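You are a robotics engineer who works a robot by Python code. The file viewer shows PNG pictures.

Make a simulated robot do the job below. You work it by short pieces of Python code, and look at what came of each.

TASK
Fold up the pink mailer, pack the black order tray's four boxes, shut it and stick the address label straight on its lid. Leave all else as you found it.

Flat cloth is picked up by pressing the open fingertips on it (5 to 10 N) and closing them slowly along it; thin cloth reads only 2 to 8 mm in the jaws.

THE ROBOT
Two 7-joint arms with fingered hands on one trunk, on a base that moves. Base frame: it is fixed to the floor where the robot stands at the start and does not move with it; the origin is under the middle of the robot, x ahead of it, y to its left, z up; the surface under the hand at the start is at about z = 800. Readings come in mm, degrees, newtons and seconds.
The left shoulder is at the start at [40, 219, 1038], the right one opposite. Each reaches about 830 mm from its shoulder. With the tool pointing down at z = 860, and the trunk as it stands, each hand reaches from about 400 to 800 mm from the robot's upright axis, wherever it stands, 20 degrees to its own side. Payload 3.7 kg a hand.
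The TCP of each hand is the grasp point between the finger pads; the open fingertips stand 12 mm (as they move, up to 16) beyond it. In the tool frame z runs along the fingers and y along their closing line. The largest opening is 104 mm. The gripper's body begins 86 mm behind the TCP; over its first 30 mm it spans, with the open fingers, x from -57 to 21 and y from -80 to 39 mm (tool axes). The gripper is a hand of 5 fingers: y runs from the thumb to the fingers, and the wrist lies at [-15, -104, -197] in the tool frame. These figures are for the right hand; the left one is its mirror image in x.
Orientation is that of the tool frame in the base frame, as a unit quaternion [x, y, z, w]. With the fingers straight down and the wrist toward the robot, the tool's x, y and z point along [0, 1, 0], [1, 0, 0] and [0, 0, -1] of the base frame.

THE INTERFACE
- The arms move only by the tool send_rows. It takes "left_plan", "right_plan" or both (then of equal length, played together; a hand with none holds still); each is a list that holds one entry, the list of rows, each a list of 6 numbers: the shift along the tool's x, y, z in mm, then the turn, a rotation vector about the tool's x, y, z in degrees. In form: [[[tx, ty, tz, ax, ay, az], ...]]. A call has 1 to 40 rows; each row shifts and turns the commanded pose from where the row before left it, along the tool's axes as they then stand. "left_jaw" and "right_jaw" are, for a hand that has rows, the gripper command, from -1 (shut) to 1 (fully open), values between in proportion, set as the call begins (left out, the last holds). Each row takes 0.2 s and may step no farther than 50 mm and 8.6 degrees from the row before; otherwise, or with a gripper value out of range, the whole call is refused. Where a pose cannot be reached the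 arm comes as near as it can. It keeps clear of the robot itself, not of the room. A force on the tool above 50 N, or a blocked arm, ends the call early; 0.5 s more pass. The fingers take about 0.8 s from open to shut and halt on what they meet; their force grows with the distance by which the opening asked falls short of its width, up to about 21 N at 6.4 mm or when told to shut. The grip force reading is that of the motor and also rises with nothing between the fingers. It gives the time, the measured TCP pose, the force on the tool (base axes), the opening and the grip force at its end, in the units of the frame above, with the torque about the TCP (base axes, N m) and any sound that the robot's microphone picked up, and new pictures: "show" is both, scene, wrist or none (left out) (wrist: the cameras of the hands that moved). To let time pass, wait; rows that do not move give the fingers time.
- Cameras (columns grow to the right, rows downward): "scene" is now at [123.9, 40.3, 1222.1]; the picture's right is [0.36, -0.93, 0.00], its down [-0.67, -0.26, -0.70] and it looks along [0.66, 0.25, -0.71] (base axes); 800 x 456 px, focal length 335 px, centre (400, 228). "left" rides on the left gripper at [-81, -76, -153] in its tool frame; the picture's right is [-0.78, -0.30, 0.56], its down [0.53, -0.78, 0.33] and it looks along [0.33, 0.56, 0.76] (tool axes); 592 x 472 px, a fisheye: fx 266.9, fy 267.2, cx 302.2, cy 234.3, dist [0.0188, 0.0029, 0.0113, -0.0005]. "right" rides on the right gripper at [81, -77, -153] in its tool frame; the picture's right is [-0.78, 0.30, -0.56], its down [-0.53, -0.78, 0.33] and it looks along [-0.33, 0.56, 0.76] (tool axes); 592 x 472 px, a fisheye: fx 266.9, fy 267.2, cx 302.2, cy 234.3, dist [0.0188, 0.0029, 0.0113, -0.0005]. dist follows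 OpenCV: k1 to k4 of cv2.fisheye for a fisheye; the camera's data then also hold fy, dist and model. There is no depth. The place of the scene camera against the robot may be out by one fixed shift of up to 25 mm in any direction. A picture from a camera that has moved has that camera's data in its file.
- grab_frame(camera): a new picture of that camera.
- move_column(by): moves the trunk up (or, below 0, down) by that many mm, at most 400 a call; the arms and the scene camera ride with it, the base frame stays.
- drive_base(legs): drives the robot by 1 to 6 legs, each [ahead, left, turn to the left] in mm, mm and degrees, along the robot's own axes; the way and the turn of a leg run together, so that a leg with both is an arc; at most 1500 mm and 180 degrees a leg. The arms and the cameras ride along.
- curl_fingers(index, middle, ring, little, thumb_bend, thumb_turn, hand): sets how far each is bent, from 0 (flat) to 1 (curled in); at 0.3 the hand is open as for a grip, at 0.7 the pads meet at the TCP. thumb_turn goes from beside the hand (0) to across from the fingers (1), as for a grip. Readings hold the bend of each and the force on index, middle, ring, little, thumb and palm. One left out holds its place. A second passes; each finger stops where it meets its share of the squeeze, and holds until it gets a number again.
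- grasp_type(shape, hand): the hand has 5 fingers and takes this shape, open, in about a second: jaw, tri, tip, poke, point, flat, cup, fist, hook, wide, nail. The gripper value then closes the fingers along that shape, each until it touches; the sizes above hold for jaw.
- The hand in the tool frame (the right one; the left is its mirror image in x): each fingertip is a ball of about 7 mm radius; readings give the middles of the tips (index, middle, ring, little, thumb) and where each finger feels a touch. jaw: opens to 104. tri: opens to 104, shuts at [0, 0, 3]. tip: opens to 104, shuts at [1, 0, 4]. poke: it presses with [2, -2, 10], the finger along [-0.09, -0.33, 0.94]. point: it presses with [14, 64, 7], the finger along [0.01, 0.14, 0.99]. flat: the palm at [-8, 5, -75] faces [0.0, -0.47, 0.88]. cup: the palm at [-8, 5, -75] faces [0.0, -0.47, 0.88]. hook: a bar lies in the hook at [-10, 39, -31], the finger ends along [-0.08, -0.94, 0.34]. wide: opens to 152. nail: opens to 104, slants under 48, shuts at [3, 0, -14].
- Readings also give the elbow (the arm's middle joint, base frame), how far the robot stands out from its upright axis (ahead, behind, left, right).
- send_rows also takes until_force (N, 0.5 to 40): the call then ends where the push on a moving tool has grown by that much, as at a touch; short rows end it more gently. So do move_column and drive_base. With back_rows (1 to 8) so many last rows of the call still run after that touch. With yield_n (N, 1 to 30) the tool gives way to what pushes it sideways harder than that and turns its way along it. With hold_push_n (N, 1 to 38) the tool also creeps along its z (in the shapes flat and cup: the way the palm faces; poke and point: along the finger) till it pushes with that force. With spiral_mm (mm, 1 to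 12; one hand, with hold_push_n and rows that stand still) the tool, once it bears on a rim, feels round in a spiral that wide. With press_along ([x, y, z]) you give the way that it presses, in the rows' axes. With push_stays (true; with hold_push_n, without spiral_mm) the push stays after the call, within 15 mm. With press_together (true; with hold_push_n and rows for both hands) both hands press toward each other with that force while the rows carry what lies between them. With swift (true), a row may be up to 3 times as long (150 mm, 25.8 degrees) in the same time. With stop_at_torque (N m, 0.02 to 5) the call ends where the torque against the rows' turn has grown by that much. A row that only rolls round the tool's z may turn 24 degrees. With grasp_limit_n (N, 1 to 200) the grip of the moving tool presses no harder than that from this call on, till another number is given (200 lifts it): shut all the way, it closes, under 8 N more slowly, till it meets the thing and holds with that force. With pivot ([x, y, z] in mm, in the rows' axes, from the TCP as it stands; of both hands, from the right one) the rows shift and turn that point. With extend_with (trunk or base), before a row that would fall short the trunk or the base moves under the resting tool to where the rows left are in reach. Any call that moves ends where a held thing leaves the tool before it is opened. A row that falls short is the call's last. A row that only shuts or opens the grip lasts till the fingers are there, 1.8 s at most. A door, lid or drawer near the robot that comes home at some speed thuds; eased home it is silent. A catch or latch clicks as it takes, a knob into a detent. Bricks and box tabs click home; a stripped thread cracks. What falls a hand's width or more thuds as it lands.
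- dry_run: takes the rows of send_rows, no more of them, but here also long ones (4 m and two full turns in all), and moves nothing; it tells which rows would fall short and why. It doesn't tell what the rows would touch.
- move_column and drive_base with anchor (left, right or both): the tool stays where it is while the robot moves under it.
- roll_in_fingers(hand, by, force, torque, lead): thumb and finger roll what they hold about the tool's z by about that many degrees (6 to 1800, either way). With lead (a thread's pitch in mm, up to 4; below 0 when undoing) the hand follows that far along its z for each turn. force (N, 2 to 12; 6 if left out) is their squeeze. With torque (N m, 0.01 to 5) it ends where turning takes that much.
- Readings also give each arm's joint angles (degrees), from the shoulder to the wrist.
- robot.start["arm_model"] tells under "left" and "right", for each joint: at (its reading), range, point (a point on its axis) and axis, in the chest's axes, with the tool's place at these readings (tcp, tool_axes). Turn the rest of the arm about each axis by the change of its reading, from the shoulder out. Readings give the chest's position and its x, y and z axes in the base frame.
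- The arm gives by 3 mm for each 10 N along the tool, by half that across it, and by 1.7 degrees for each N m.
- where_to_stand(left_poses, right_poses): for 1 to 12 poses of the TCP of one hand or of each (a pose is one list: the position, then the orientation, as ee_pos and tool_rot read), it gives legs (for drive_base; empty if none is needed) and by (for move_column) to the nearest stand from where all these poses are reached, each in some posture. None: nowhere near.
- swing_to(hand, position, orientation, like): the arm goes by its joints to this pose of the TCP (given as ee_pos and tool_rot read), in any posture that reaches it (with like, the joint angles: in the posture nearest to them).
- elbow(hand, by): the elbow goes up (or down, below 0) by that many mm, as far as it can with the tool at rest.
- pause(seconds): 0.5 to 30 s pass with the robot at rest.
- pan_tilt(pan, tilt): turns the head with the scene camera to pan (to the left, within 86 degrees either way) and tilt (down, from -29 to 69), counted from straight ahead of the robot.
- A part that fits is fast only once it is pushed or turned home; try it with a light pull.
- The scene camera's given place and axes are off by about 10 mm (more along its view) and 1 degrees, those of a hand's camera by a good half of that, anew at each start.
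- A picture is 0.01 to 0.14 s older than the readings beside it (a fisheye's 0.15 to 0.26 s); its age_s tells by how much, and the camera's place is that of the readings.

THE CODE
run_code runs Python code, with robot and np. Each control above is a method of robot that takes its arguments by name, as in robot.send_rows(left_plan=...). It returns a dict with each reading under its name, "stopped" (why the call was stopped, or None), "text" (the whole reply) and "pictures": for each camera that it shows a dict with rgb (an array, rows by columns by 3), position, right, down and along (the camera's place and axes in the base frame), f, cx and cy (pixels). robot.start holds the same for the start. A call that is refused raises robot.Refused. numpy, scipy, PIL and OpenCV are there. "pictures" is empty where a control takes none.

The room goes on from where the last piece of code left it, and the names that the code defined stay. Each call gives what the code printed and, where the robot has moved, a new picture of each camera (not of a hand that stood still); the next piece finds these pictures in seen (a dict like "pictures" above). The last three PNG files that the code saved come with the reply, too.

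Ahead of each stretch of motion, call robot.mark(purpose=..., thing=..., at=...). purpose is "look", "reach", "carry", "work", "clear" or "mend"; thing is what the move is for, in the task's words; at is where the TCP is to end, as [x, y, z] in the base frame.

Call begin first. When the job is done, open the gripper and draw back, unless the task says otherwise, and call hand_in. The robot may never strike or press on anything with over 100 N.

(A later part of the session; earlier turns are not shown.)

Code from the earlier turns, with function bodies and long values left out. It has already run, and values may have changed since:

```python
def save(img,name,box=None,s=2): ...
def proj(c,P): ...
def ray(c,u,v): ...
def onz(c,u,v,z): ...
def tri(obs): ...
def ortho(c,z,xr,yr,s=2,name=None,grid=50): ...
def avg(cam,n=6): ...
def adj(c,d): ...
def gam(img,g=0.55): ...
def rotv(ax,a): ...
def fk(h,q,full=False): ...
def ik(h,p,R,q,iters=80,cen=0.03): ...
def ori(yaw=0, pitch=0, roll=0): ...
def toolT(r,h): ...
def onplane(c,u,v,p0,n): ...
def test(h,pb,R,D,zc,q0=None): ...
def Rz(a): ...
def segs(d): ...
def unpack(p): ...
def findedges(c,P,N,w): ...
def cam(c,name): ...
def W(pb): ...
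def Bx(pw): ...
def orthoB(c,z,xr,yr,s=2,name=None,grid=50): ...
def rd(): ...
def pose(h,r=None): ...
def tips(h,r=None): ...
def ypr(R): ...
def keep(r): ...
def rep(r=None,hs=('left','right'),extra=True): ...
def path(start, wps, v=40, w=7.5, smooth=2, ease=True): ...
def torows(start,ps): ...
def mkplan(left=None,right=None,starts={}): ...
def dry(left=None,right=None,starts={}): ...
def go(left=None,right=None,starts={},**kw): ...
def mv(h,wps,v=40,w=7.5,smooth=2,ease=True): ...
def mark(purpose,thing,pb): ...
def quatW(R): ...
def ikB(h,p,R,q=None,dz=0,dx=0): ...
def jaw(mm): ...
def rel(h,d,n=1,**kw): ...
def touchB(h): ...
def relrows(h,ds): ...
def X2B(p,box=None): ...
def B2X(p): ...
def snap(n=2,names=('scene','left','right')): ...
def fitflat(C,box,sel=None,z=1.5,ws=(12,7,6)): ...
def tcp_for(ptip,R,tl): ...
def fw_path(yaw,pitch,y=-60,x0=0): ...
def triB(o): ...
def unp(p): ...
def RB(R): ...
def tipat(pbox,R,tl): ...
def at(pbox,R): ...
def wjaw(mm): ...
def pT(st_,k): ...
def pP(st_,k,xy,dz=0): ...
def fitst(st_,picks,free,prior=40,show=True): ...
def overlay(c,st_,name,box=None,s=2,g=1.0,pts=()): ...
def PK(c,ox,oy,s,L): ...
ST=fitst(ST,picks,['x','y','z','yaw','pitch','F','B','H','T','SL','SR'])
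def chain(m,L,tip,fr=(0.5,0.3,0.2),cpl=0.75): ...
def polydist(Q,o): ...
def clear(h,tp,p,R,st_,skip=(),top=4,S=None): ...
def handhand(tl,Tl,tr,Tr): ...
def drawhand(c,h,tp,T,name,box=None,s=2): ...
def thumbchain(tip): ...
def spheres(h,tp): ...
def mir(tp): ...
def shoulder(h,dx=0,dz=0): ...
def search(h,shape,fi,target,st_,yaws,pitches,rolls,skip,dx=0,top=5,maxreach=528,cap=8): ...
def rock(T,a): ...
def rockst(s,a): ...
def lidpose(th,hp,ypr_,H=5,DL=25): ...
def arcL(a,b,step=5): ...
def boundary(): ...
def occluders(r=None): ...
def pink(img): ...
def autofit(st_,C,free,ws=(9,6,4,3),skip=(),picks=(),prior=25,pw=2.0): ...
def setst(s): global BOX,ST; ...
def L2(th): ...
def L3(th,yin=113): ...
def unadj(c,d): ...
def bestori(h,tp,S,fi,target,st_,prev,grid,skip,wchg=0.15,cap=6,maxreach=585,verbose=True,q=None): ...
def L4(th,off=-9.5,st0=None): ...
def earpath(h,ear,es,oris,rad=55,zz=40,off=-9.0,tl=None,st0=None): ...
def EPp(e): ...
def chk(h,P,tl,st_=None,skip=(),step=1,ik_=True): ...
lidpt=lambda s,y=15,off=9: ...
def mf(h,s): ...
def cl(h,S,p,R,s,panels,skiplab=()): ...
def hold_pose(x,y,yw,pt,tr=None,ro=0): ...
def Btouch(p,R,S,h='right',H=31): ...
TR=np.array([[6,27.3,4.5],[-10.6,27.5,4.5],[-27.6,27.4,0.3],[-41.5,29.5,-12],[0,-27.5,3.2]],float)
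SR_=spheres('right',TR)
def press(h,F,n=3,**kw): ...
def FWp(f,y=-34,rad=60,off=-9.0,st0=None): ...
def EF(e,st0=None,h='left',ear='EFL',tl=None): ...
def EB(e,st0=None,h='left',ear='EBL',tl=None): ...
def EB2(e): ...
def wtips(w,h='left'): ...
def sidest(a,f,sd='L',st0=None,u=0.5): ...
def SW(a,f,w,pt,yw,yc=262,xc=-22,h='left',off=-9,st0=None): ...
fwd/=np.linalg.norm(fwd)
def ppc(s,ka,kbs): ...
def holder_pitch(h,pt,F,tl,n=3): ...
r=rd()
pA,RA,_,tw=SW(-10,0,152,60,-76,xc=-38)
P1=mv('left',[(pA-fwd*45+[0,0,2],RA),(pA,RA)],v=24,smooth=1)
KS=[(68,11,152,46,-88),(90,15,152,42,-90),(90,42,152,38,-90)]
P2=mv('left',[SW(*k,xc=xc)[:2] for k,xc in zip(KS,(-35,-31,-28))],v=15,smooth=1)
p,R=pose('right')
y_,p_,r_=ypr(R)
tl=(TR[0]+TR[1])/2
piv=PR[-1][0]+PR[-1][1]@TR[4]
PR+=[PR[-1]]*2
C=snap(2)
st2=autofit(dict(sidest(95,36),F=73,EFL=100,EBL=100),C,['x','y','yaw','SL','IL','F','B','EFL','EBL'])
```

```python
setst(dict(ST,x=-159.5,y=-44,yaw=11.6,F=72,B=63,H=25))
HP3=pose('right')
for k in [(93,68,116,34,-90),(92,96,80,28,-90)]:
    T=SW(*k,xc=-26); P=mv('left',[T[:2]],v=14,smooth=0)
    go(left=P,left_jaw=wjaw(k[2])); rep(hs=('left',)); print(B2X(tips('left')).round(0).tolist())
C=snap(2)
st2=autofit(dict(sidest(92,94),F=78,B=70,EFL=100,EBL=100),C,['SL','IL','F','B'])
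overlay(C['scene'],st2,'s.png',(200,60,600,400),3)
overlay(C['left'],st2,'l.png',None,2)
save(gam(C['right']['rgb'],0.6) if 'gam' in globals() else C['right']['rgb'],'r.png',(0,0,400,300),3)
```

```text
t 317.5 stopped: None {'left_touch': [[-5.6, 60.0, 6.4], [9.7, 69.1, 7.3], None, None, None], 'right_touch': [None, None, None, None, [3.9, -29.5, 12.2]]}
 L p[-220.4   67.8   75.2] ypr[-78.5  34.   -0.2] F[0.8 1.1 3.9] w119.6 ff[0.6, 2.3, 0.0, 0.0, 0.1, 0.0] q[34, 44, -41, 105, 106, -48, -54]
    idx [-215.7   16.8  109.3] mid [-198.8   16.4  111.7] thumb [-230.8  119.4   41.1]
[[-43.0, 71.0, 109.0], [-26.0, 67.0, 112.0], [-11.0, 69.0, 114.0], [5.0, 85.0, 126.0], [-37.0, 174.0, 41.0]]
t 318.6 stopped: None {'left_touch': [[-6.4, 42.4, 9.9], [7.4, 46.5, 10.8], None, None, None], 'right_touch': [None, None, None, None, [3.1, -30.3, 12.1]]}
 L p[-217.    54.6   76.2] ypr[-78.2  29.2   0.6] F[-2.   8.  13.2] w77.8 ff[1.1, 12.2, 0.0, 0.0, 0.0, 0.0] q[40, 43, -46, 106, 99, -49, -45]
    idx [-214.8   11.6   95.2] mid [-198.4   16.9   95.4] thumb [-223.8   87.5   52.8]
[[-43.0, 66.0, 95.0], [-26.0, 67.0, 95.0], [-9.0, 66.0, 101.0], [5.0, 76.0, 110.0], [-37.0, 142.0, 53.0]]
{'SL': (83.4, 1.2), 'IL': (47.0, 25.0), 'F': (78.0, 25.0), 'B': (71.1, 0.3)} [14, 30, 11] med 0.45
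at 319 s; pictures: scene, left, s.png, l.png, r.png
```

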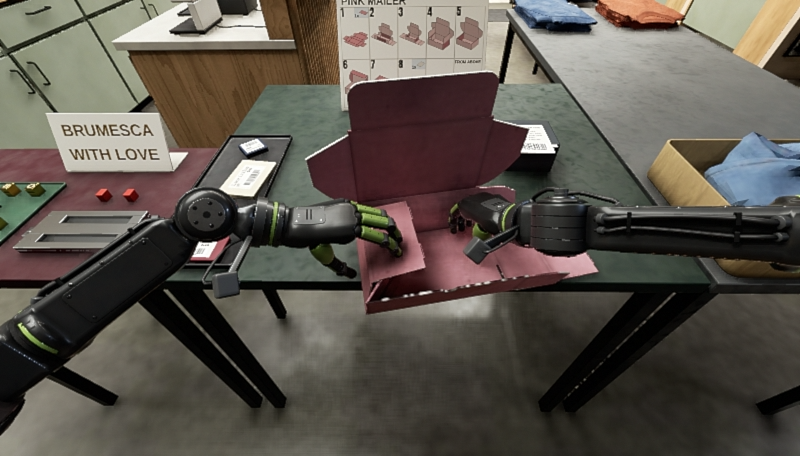

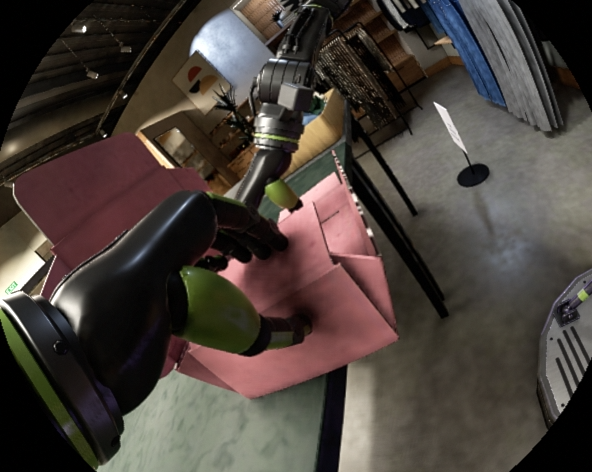

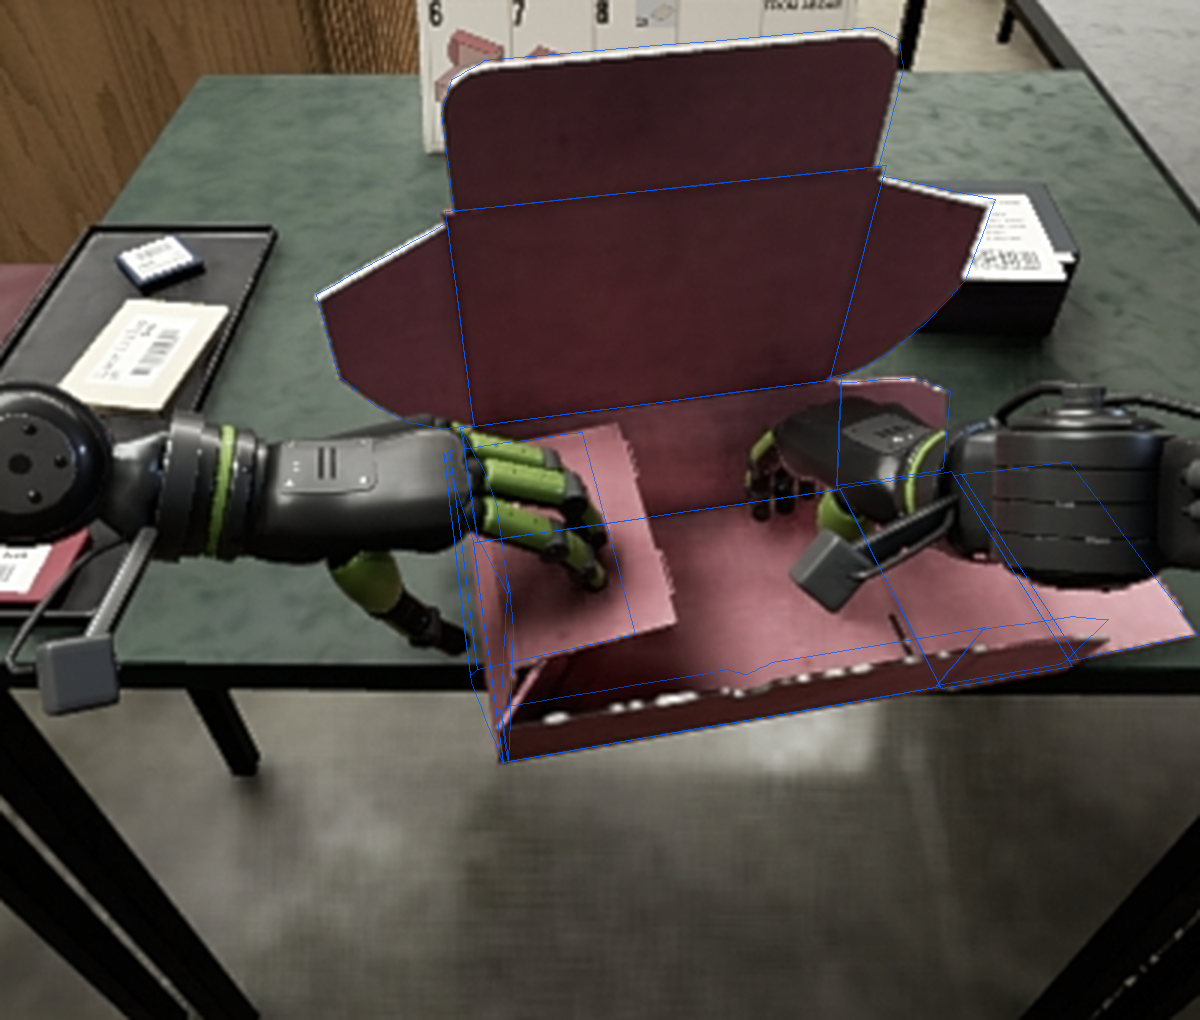

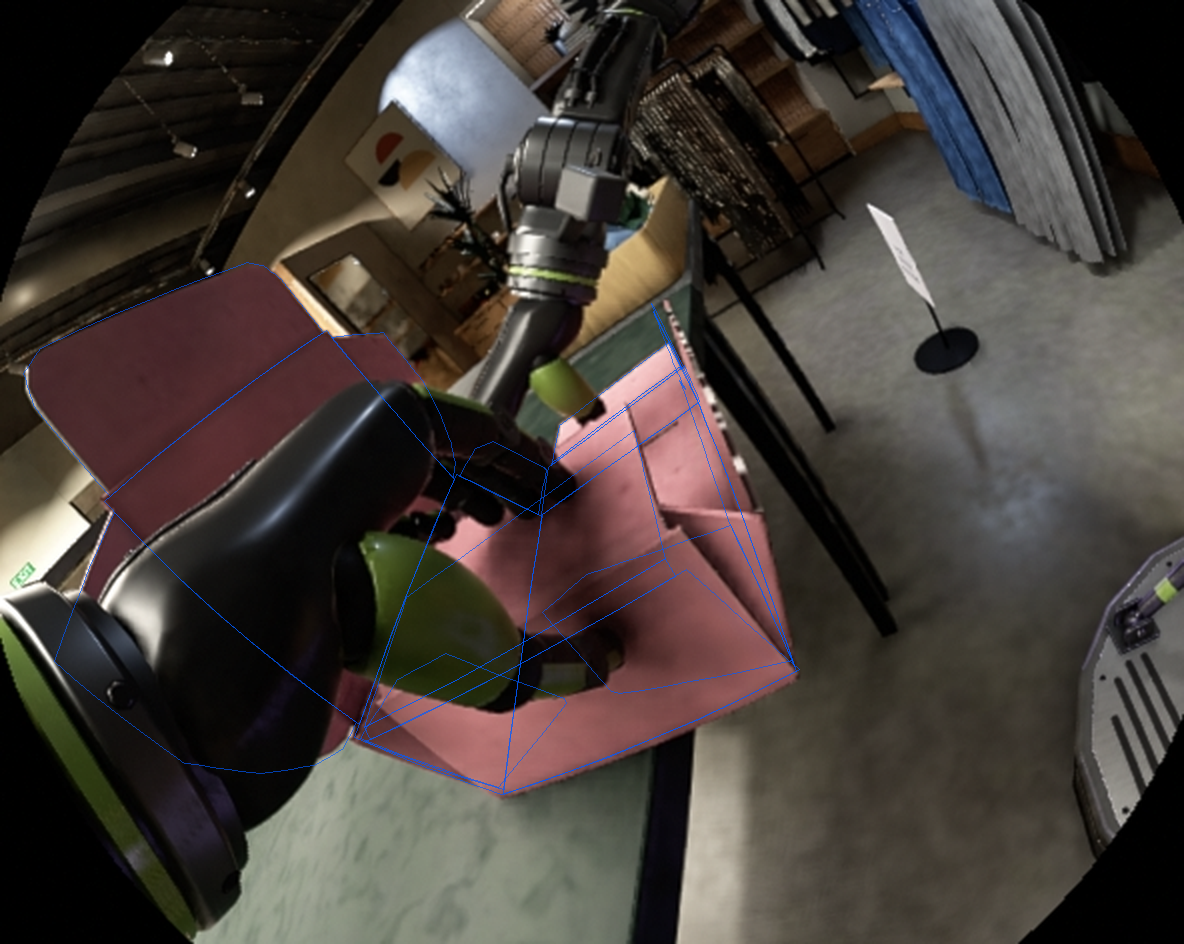

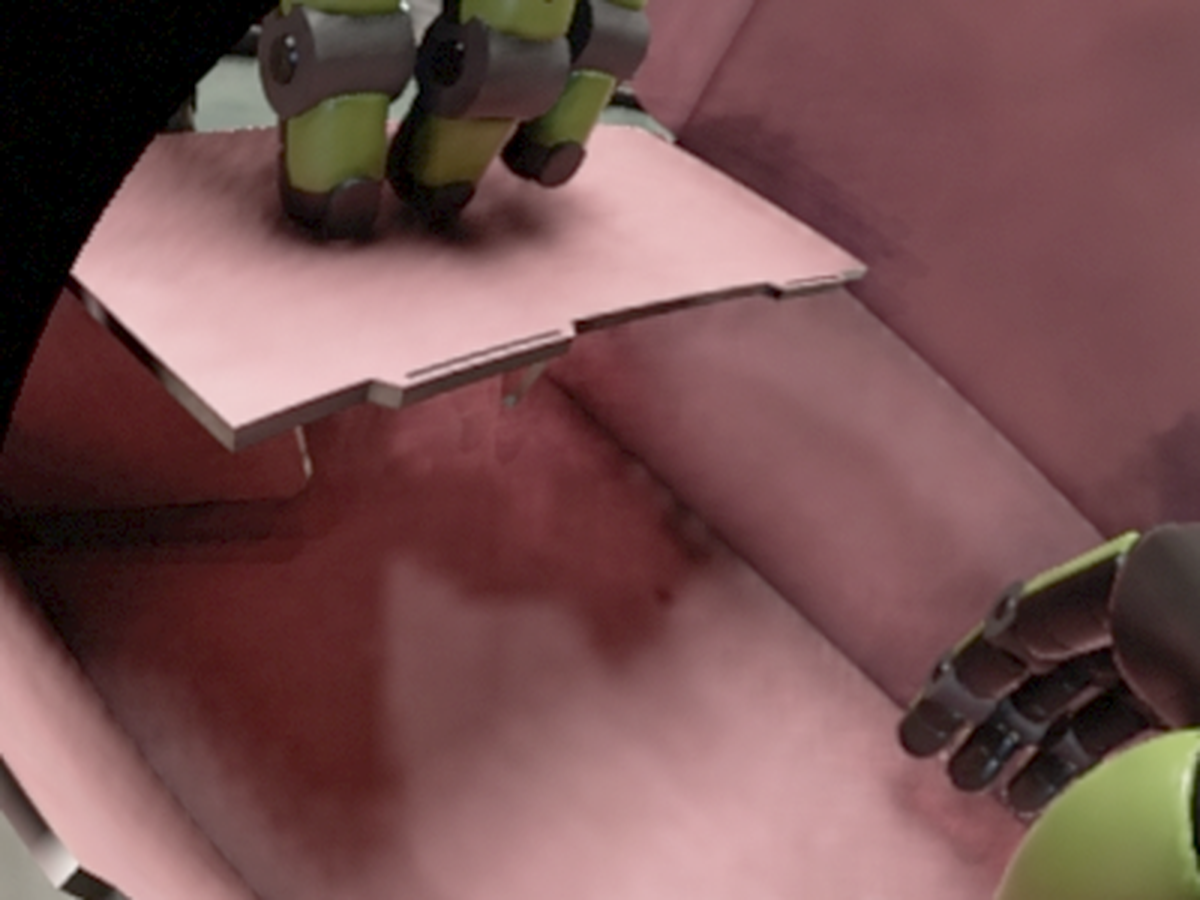

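```python
def mvb(h,ds,v=12,**kw):
    # waypoints as shifts in the box's axes from where the hand is; optional 4th number = change of pitch
    p,R=pose(h); y_,p_,r_=ypr(R); Rb=Rz(np.radians(ST['yaw'])); wps=[]
    for d in ds: wps.append((p+Rb@np.array(d[:3],float),ori(y_,p_+(d[3] if len(d)>3 else 0),r_)))
    return go(**{h:mv(h,wps,v=v,smooth=1)},**kw)
print(Rz(np.radians(10)).round(2))
mark('mend','pink mailer left ears',pose('left')[0]+[-7,35,12])
mvb('left',[(0,5,11),(0,35,15)],v=10); rep(hs=('left',)); print(mf('left',2)); print(B2X(tips('left')).round(0).tolist())
C=snap(2)
save(C['scene']['rgb'],'s.png',(280,150,520,330),5)
save(C['left']['rgb'],'l.png',(100,100,500,420),3)
save(gam(C['right']['rgb'],0.6),'r.png',(0,0,400,300),3)
```

```text
[[ 1. -0.  0.]
 [ 0.  1.  0.]
 [ 0.  0.  1.]]
t 320.3 stopped: None {'left_touch': [None, [8.3, 47.7, 12.3], None, None, None], 'right_touch': [None, None, None, None, [3.7, -30.4, 11.7]]}
 L p[-217.4   88.1   85.9] ypr[-78.3  27.8   0.1] F[ 0.2 -0.1  2.3] w78.1 ff[0.0, 2.8, 0.0, 0.0, 0.0, 0.0] q[39, 47, -42, 106, 103, -53, -47]
    idx [-214.9   44.4  103.7] mid [-198.2   48.7  104.8] thumb [-225.6  128.2   60.8]
(array([0.2, 0.3, 3.3]), [0.0, 2.8, 0.0, 0.1, 0.0, 0.0])
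[[-36.0, 98.0, 104.0], [-19.0, 98.0, 104.0], [-2.0, 99.0, 109.0], [12.0, 108.0, 118.0], [-30.0, 182.0, 61.0]]
at 322 s; pictures: scene, left, s.png, l.png, r.png
```

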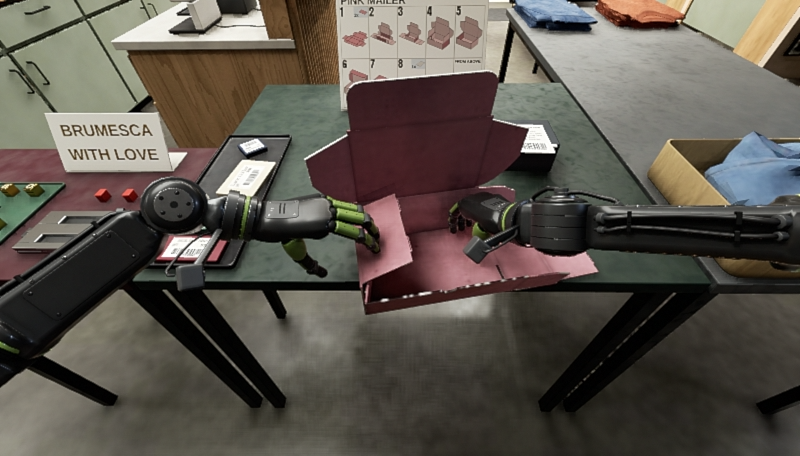

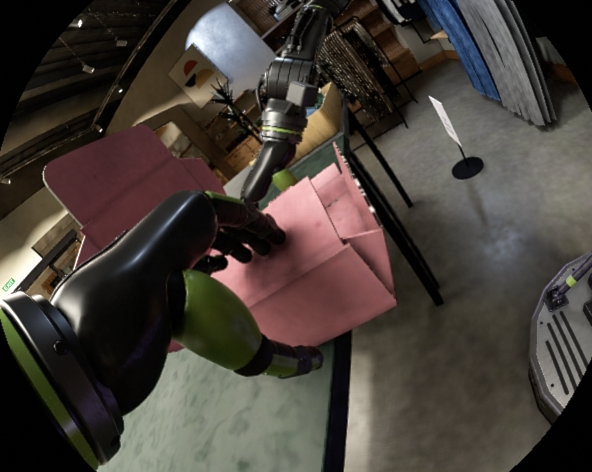

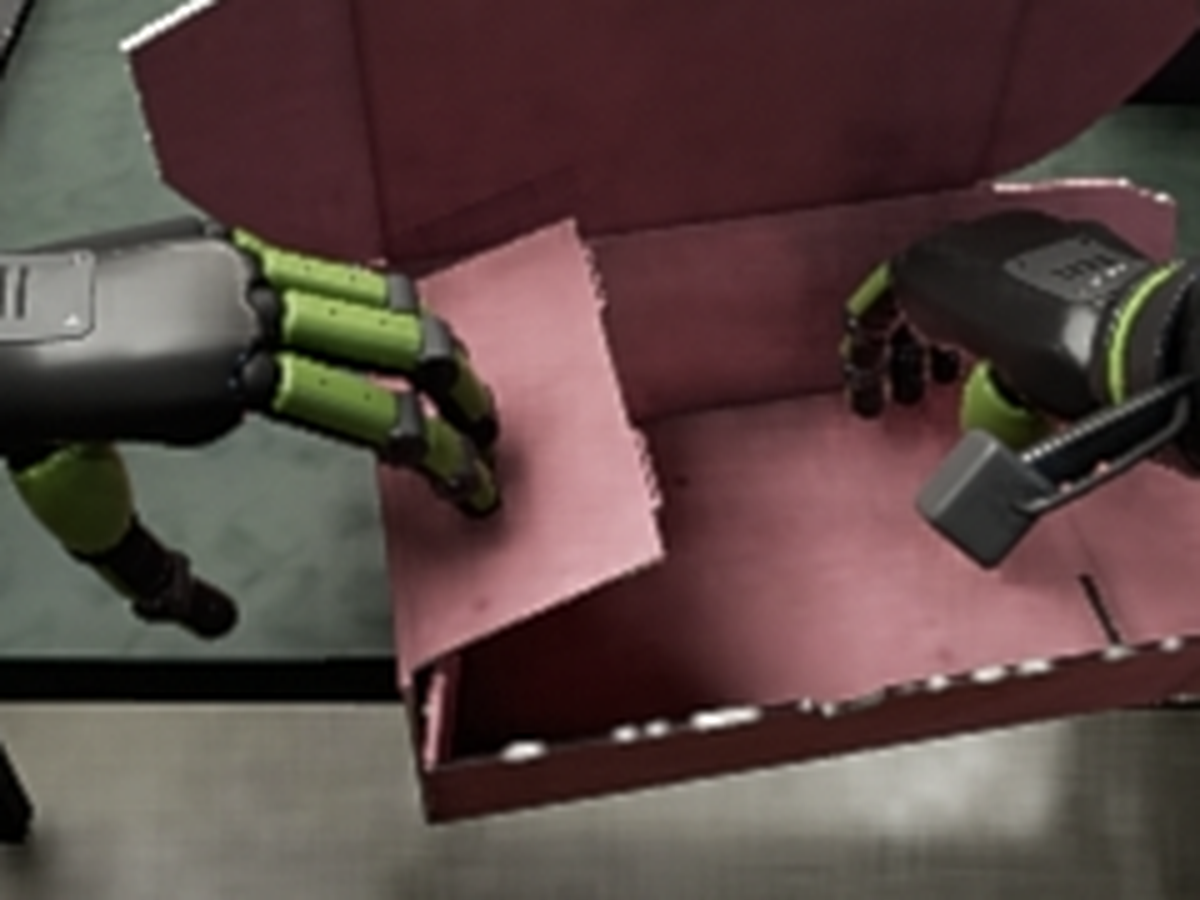

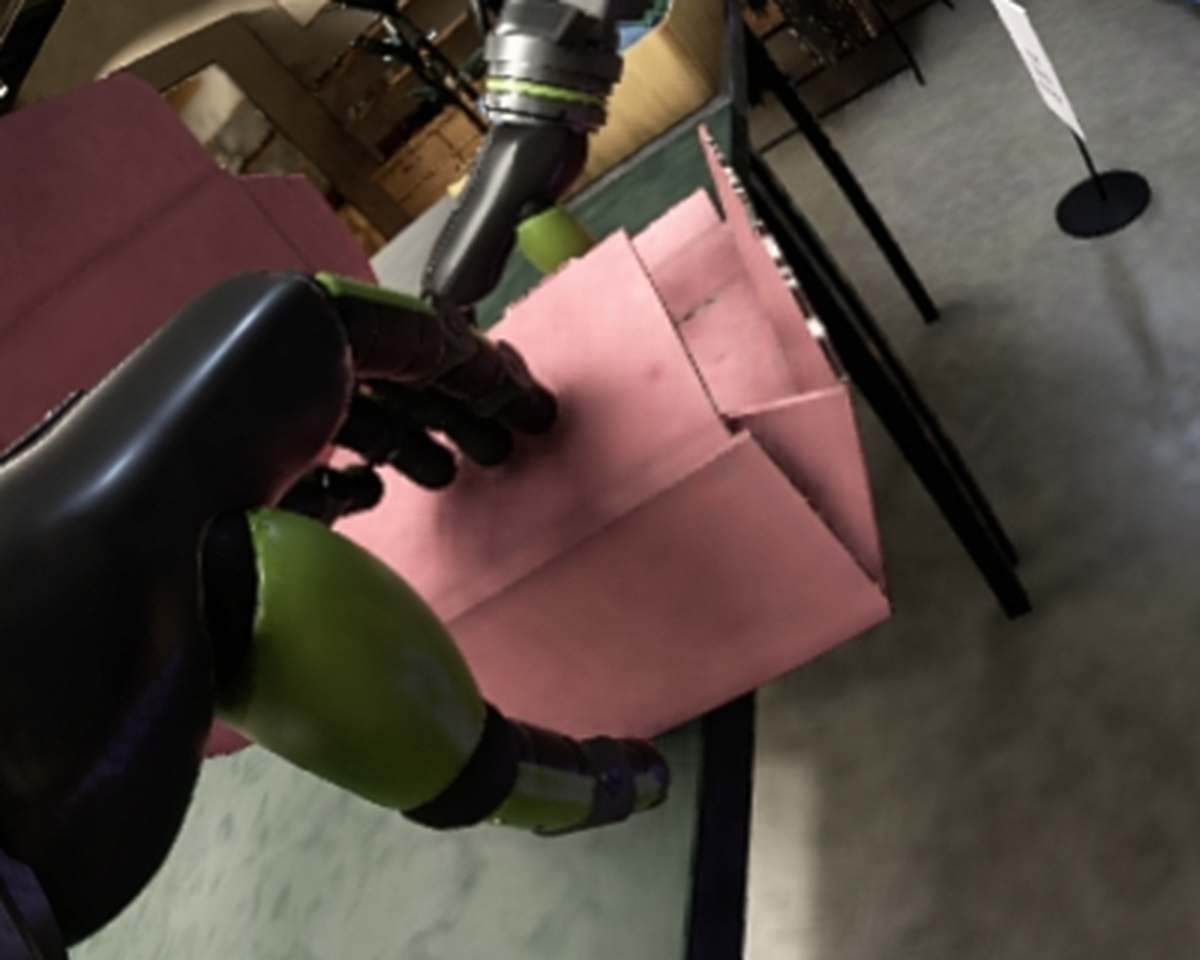

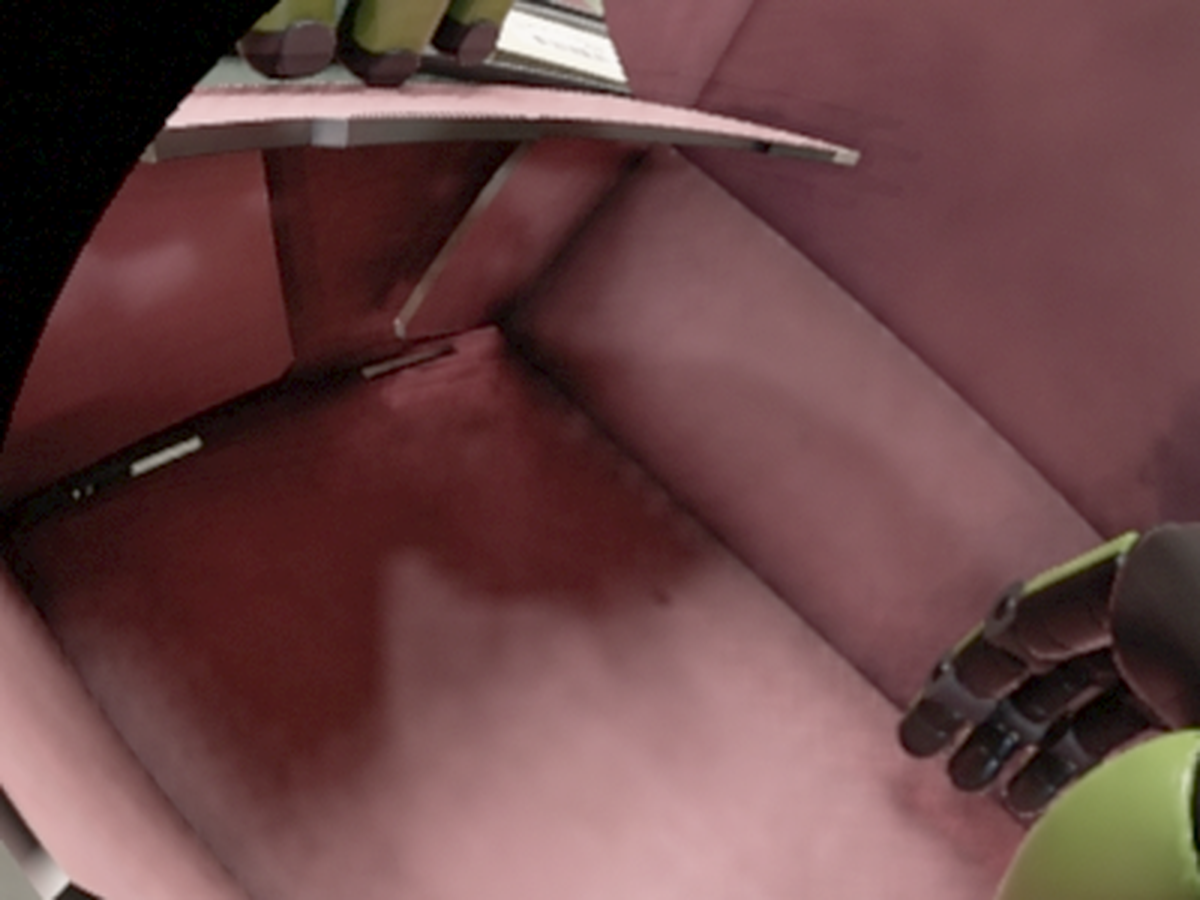

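```python
def mvb(h,ds,v=12,**kw):
    p,R=pose(h); y_,p_,r_=ypr(R); Rb=Rz(ST['yaw']); wps=[]
    for d in ds: wps.append((p+Rb@np.array(d[:3],float),ori(y_,p_+(d[3] if len(d)>3 else 0),r_)))
    return go(**{h:mv(h,wps,v=v,smooth=1)},**kw)
def views(g=0.6,sb=(280,150,520,330),lb=(100,100,500,420),rb=(0,0,400,300)):
    global C
    C=snap(2); save(C['scene']['rgb'],'s.png',sb,5); save(C['left']['rgb'],'l.png',lb,3); save(gam(C['right']['rgb'],g),'r.png',rb,3)
mark('work','pink mailer left inner wall: press on the ears',pose('left')[0]+[-2,10,-14])
mvb('left',[(0,2,-8),(0,12,-15)],v=5); rep(hs=('left',))
for s in (2,3): print(mf('left',s), B2X(tips('left'))[1].round(0))
views()
```

```text
t 323.9 stopped: None {'left_touch': [None, [9.5, 52.0, 12.3], None, None, None], 'right_touch': [None, None, None, None, [4.7, -30.6, 11.7]]}
 L p[-218.1   96.9   75.3] ypr[-78.2  28.9   0.4] F[ 0.9 -1.7  9.4] w80.8 ff[0.2, 9.4, 0.1, 0.0, 0.1, 0.1] q[36, 48, -41, 106, 106, -52, -51]
    idx [-215.7   53.5   93.9] mid [-198.4   53.2   96.2] thumb [-226.1  136.6   49.4]
(array([ 0.2, -0.8, 11.7]), [0.0, 11.1, 0.1, 0.0, 0.1, 0.0]) [-19. 108.  96.]
(array([ 0.3, -0.5, 10.6]), [0.0, 9.1, 0.1, 0.0, 0.1, 0.1]) [-19. 109.  95.]
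at 329 s; pictures: scene, left, s.png, l.png, r.png
```

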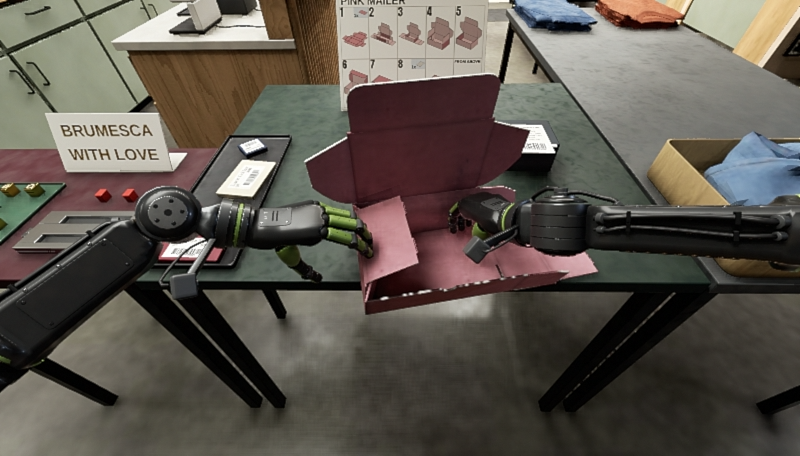

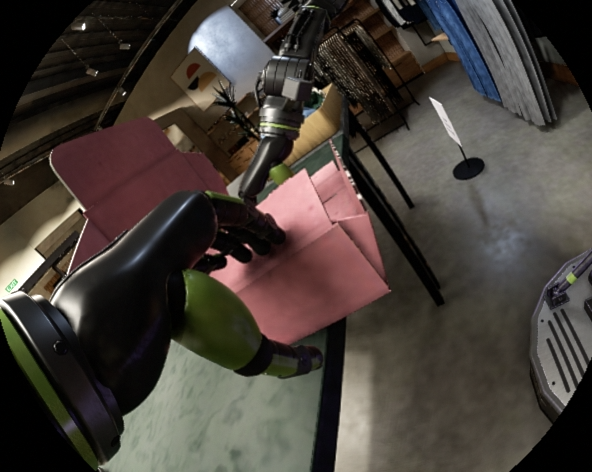

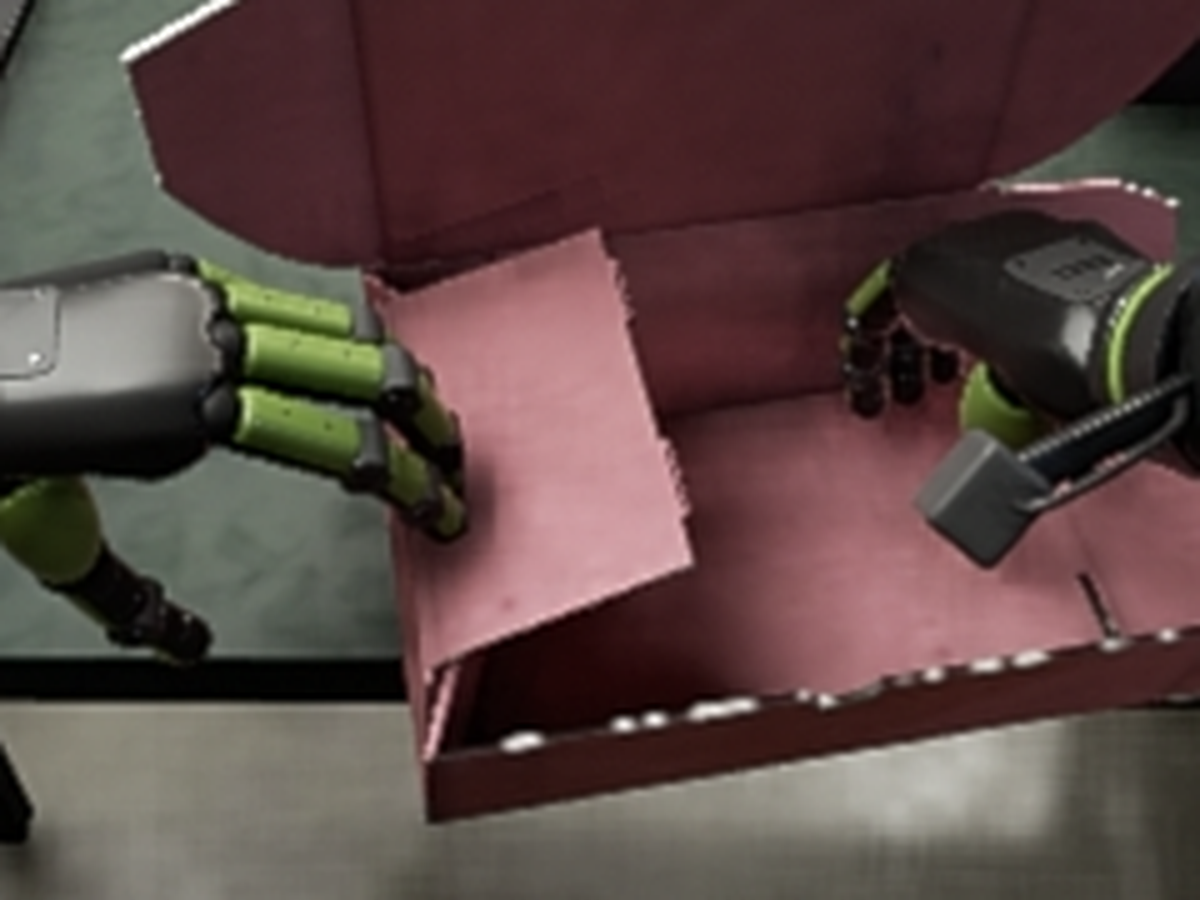

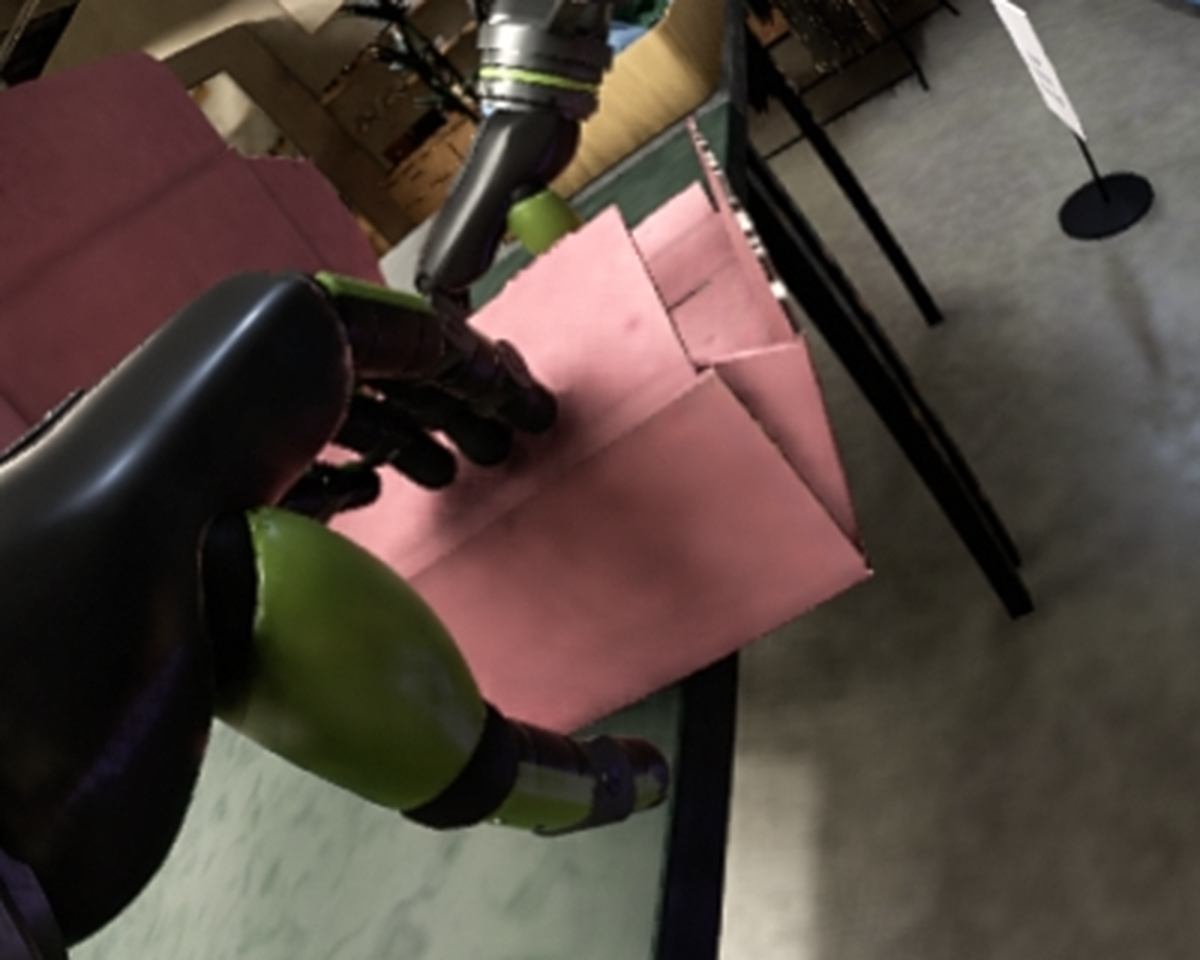

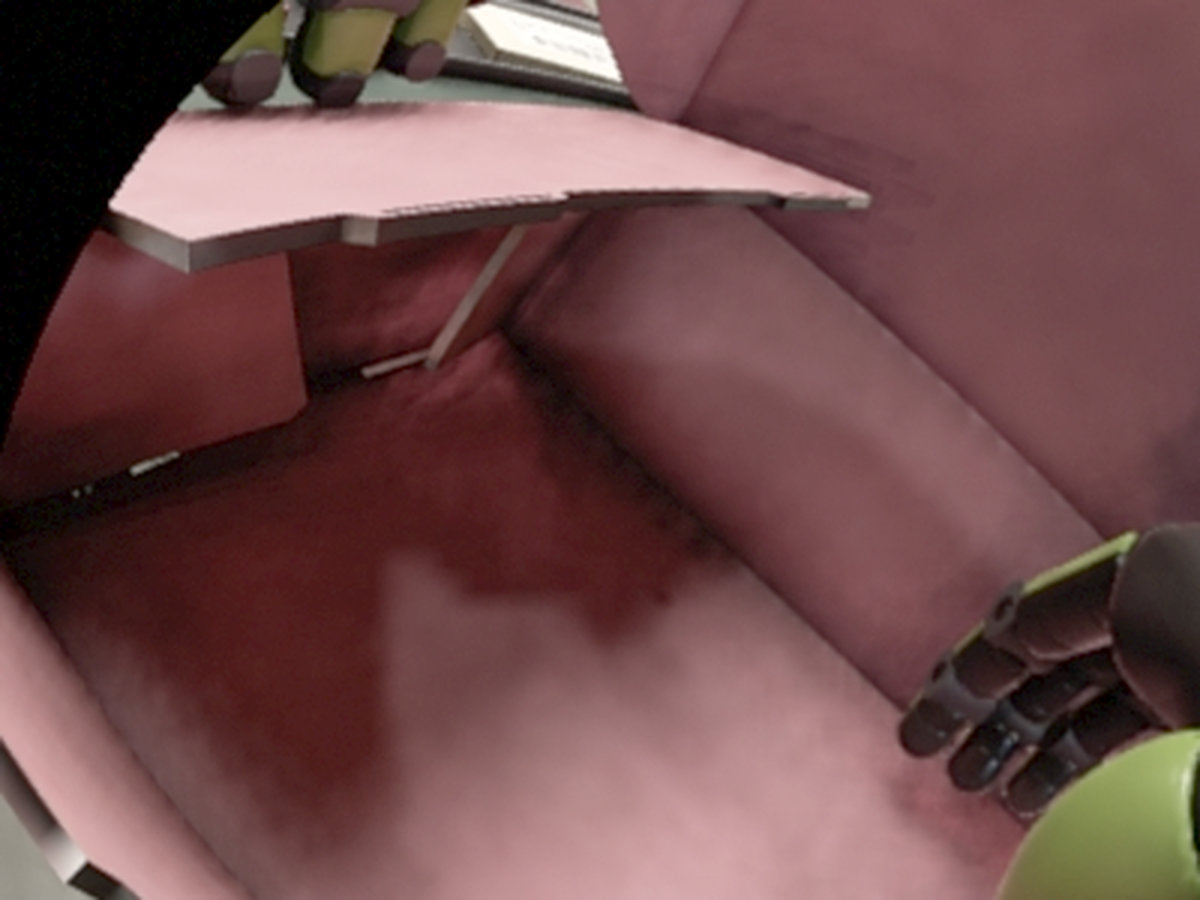

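```python
st=dict(sidest(93,72),F=73,B=72,H=27,EFL=106,EBL=106)
picks=PK(C['scene'],280,150,5,[('IL',(-74.5,286.4),(692,562)),('IL',(74.5,286.4),(600,230)),('SL',(-81.3,203.3),(425,682)),('F',(-158.8,121),(428,760)),('base',(-80,123.5),(428,822))])
st=fitst(st,picks,['SL','IL','F'])
st2=autofit(st,C,['x','y','yaw','B','H','F'],picks=picks); setst(st2)
overlay(C['scene'],st2,'s.png',(200,60,600,400),3)
tO=wtips(104,'right'); tC=wtips(50,'right')
def TK(b,h,pt=15): 
    s=dict(ST,B=b,H=h); R=RB(ori(8,pt,0)); return pP(s,'T',(358,-40),-9)-R@tC[1],R,s
pK,RK,_=TK(ST['B']-3,ST['H']); print(B2X(pK))
PR=mv('right',[at((10,-66,110),ori(12,13,0)),at((-5,-50,325),ori(8,15,0)),(pK+[0,0,62],RK),(pK,RK)],v=42,smooth=1.5)
chk('right',PR,tC); dry(right=PR)
for b,h in [(80,30),(91,33)]:
    p,R,s=TK(b,h); print(p.round(0),clear('right',tC,p,R,s,[('T',['i3','m3','r3'])],2),ikB('right',p,R)[1][:58],clear('left',wtips(80),*pose('left'),s,[('IL',['i3','m3','r3'])],2))
```

```text
{'SL': 93.0, 'IL': 35.7, 'F': 72.0} res [0.6 1.  0.6 0.9 1.5]
{'x': (-158.7, 0.6), 'y': (-45.1, 0.7), 'yaw': (11.5, 0.1), 'B': (73.8, 0.8), 'H': (23.3, 1.2), 'F': (72.8, 0.4)} [12, 47, 26] med 0.47
[ 66.9 -33.7 272.3]
0 [-125. -107.   42.] [(21.0, 'base', 't3'), (22.3, 'table', 't3')] e   0 a  0 mar  35 q[ 67.  47. -82. 109.  35. -48.  52.] e
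1 [-131. -107.   81.] [(28.8, 'H', 'm1'), (37.4, 'DR', 'r1')] e   0 a  0 mar  31 q[ 65.  47. -73. 113.  40. -57.  48.] e
2 [-137. -107.  121.] [(28.8, 'H', 'm1'), (38.0, 'DR', 'r1')] e   0 a  0 mar  28 q[ 68.  47. -70. 116.  44. -63.  48.] e
3 [-140. -105.  161.] [(27.0, 'H', 'm1'), (30.2, 'T', 'r1')] e   0 a  0 mar  27 q[ 75.  47. -70. 117.  48. -67.  49.] e
4 [-143. -102.  201.] [(25.2, 'T', 'm1'), (27.9, 'H', 'r2')] e   0 a  0 mar  26 q[ 83.  47. -72. 118.  54. -69.  51.] e
5 [-147. -100.  241.] [(23.3, 'T', 'm1'), (40.8, 'H', 'm2')] e   0 a  0 mar  27 q[ 92.  47. -75. 117.  59. -71.  53.] e
6 [-150.  -98.  281.] [(24.8, 'T', 'r2'), (66.3, 'H', 'm3')] e   0 a  0 mar  29 q[100.  46. -77. 115.  65. -73.  53.] e
7 [-150.  -94.  318.] [(37.4, 'T', 'm3'), (96.4, 'H', 'm3')] e   0 a  0 mar  32 q[106.  44. -78. 112.  70. -74.  53.] e
8 [-121.  -80.  329.] [(22.7, 'T', 'm3'), (96.1, 'H', 'm3')] e   0 a  0 mar  40 q[106.  39. -78. 104.  70. -73.  50.] e
9 [-90. -66. 328.] [(26.0, 'T', 'i3'), (90.8, 'H', 't3')] e   0 a  0 mar  43 q[105.  34. -78.  97.  68. -72.  47.] e
10 [-86. -65. 292.] [(14.6, 'T', 'i3'), (59.0, 'H', 'i3')] e   0 a  0 mar  45 q[100.  35. -78.  99.  63. -70.  48.] e
11 [-86. -65. 272.] [(12.1, 'T', 'i3'), (39.6, 'H', 'i3')] e   0 a  0 mar  43 q[ 97.  35. -77. 101.  60. -69.  49.] e
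dry: every row is in reach
right fingertips at the last pose, as now bent (base frame): [[423.0, 234.0, 1061.0], [426.0, 217.0, 1061.0], [429.0, 201.0, 1065.0], [431.0, 187.0, 1077.0], [372.0, 217.0, 1047.0]]
[-152.  -78.  266.] [(5.3, 'T', 'l3'), (37.6, 'H', 'm3')] e   0 a  0 mar  28 q[103.  43. -83. 116.  62. -71.  60.] e [(2.6, 'UL', 'm3'), (4.9, 'EFL', 'i3')]
[-210.  -90.  248.] [(9.4, 'T', 'i2'), (37.6, 'H', 'm3')] e   0 a  0 mar  14 q[103.  49. -84. 130.  60. -74.  68.] e [(-13.5, 'DL', 'palm'), (2.6, 'UL', 'm3')]
at 329 s; pictures: scene, s.png
```

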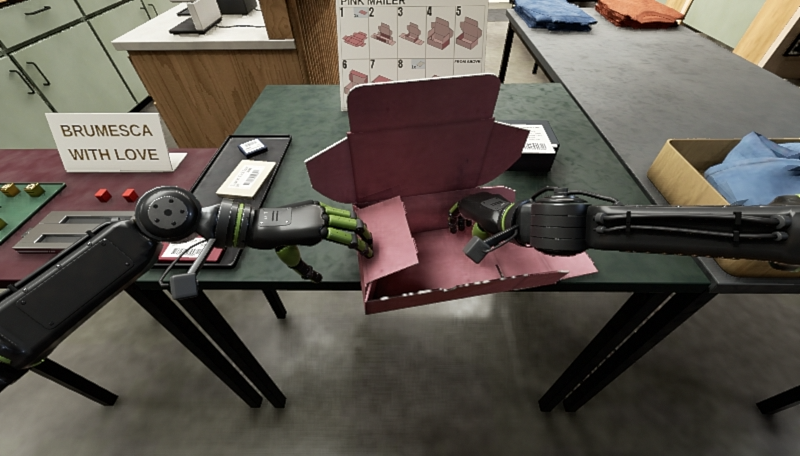

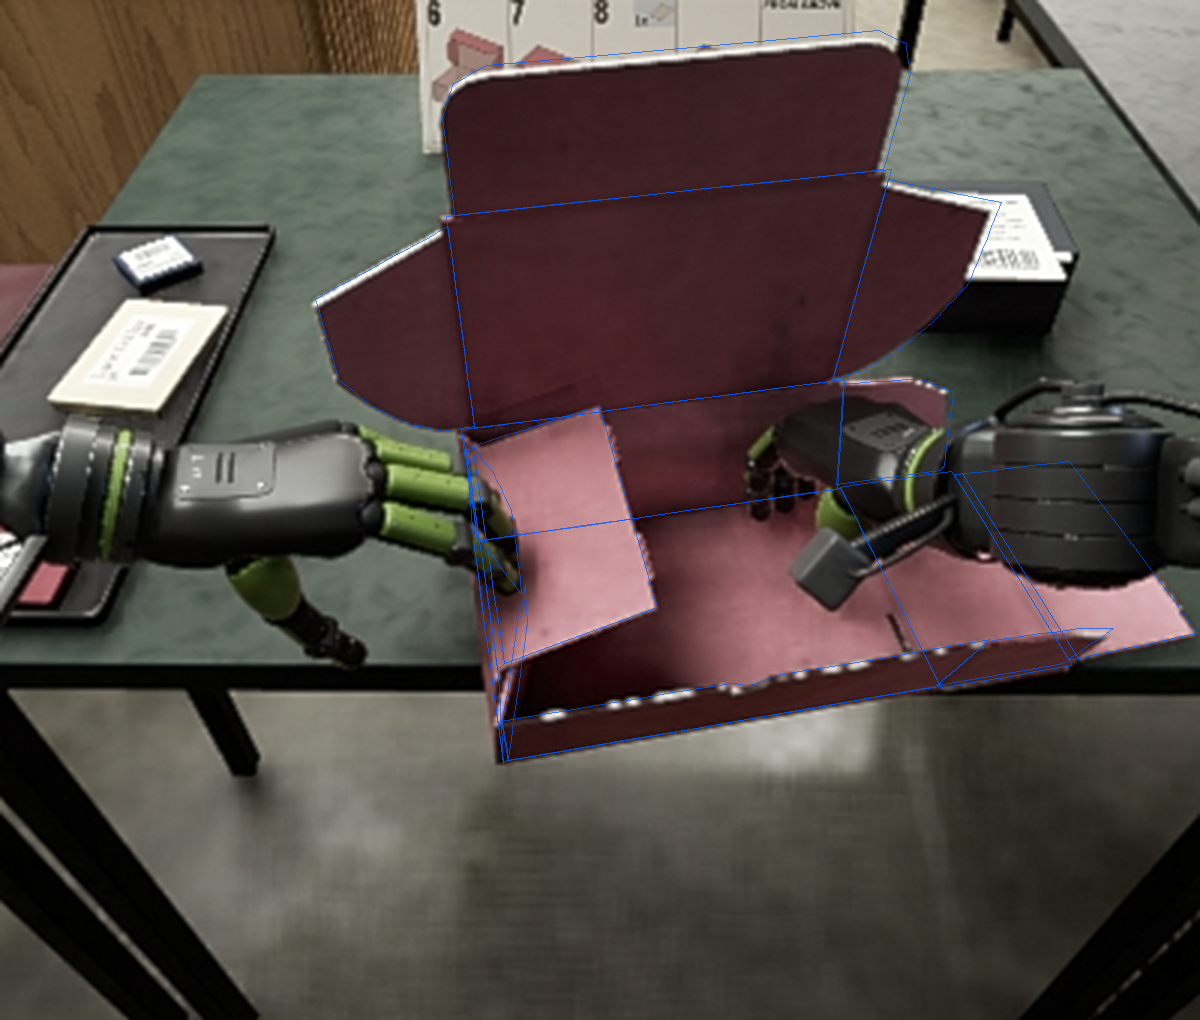

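```python
mark('mend','pink mailer back wall',pK)
mvb('left',[(14,-2,0)],v=7); print(mf('left',0.5),tips('left')[1].round(0))
PR=mv('right',[at((10,-66,120),ori(12,13,0)),at((-5,-50,334),ori(8,15,0)),(pK+[0,0,70],RK),(pK+[0,0,8],RK)],v=42,smooth=1.5)
go(right=PR,right_jaw=jaw(50)); rep()
C=snap(2); st2=autofit(ST,C,['x','y','yaw','B','H'])
overlay(C['scene'],st2,'s.png',(200,0,640,400),3)
overlay(C['left'],st2,'l.png',None,2); overlay(C['right'],st2,'r.png',None,2)
```

```text
(array([-4.1,  2.1,  8.6]), [0.1, 8.0, 0.1, 0.0, 0.0, 0.0]) [-189.   61.   92.]
t 333.5 stopped: None {'left_touch': [None, [7.6, 48.4, 12.0], None, None, None]}
 L p[-202.7   99.1   72.8] ypr[-78.   28.5   0.2] F[0.8 1.  8. ] w78.7 ff[0.0, 7.6, 0.0, 0.1, 0.1, 0.0] q[38, 46, -41, 103, 106, -54, -52]
    idx [-200.    55.6   91.2] mid [-182.5   59.5   91.9] thumb [-210.9  138.9   47.2]
 R p[-87.7 -66.  264.6] ypr[19.2 15.1 -0.3] F[1.  0.5 0.6] w50.1 ff[0.1, 0.0, 0.1, 0.0, 0.0, 0.1] q[115, 36, -102, 103, 67, -55, 60]
    idx [-59.2 -48.9 268.5] mid [-54.  -66.2 269.2] thumb [-117.   -74.7  252.4]
{'x': (-163.3, 0.4), 'y': (-45.2, 0.6), 'yaw': (12.4, 0.1), 'B': (69.6, 0.8), 'H': (27.0, 1.1)} [47, 60, 53] med 0.78
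at 334 s; pictures: scene, right, left, s.png, l.png, r.png
```

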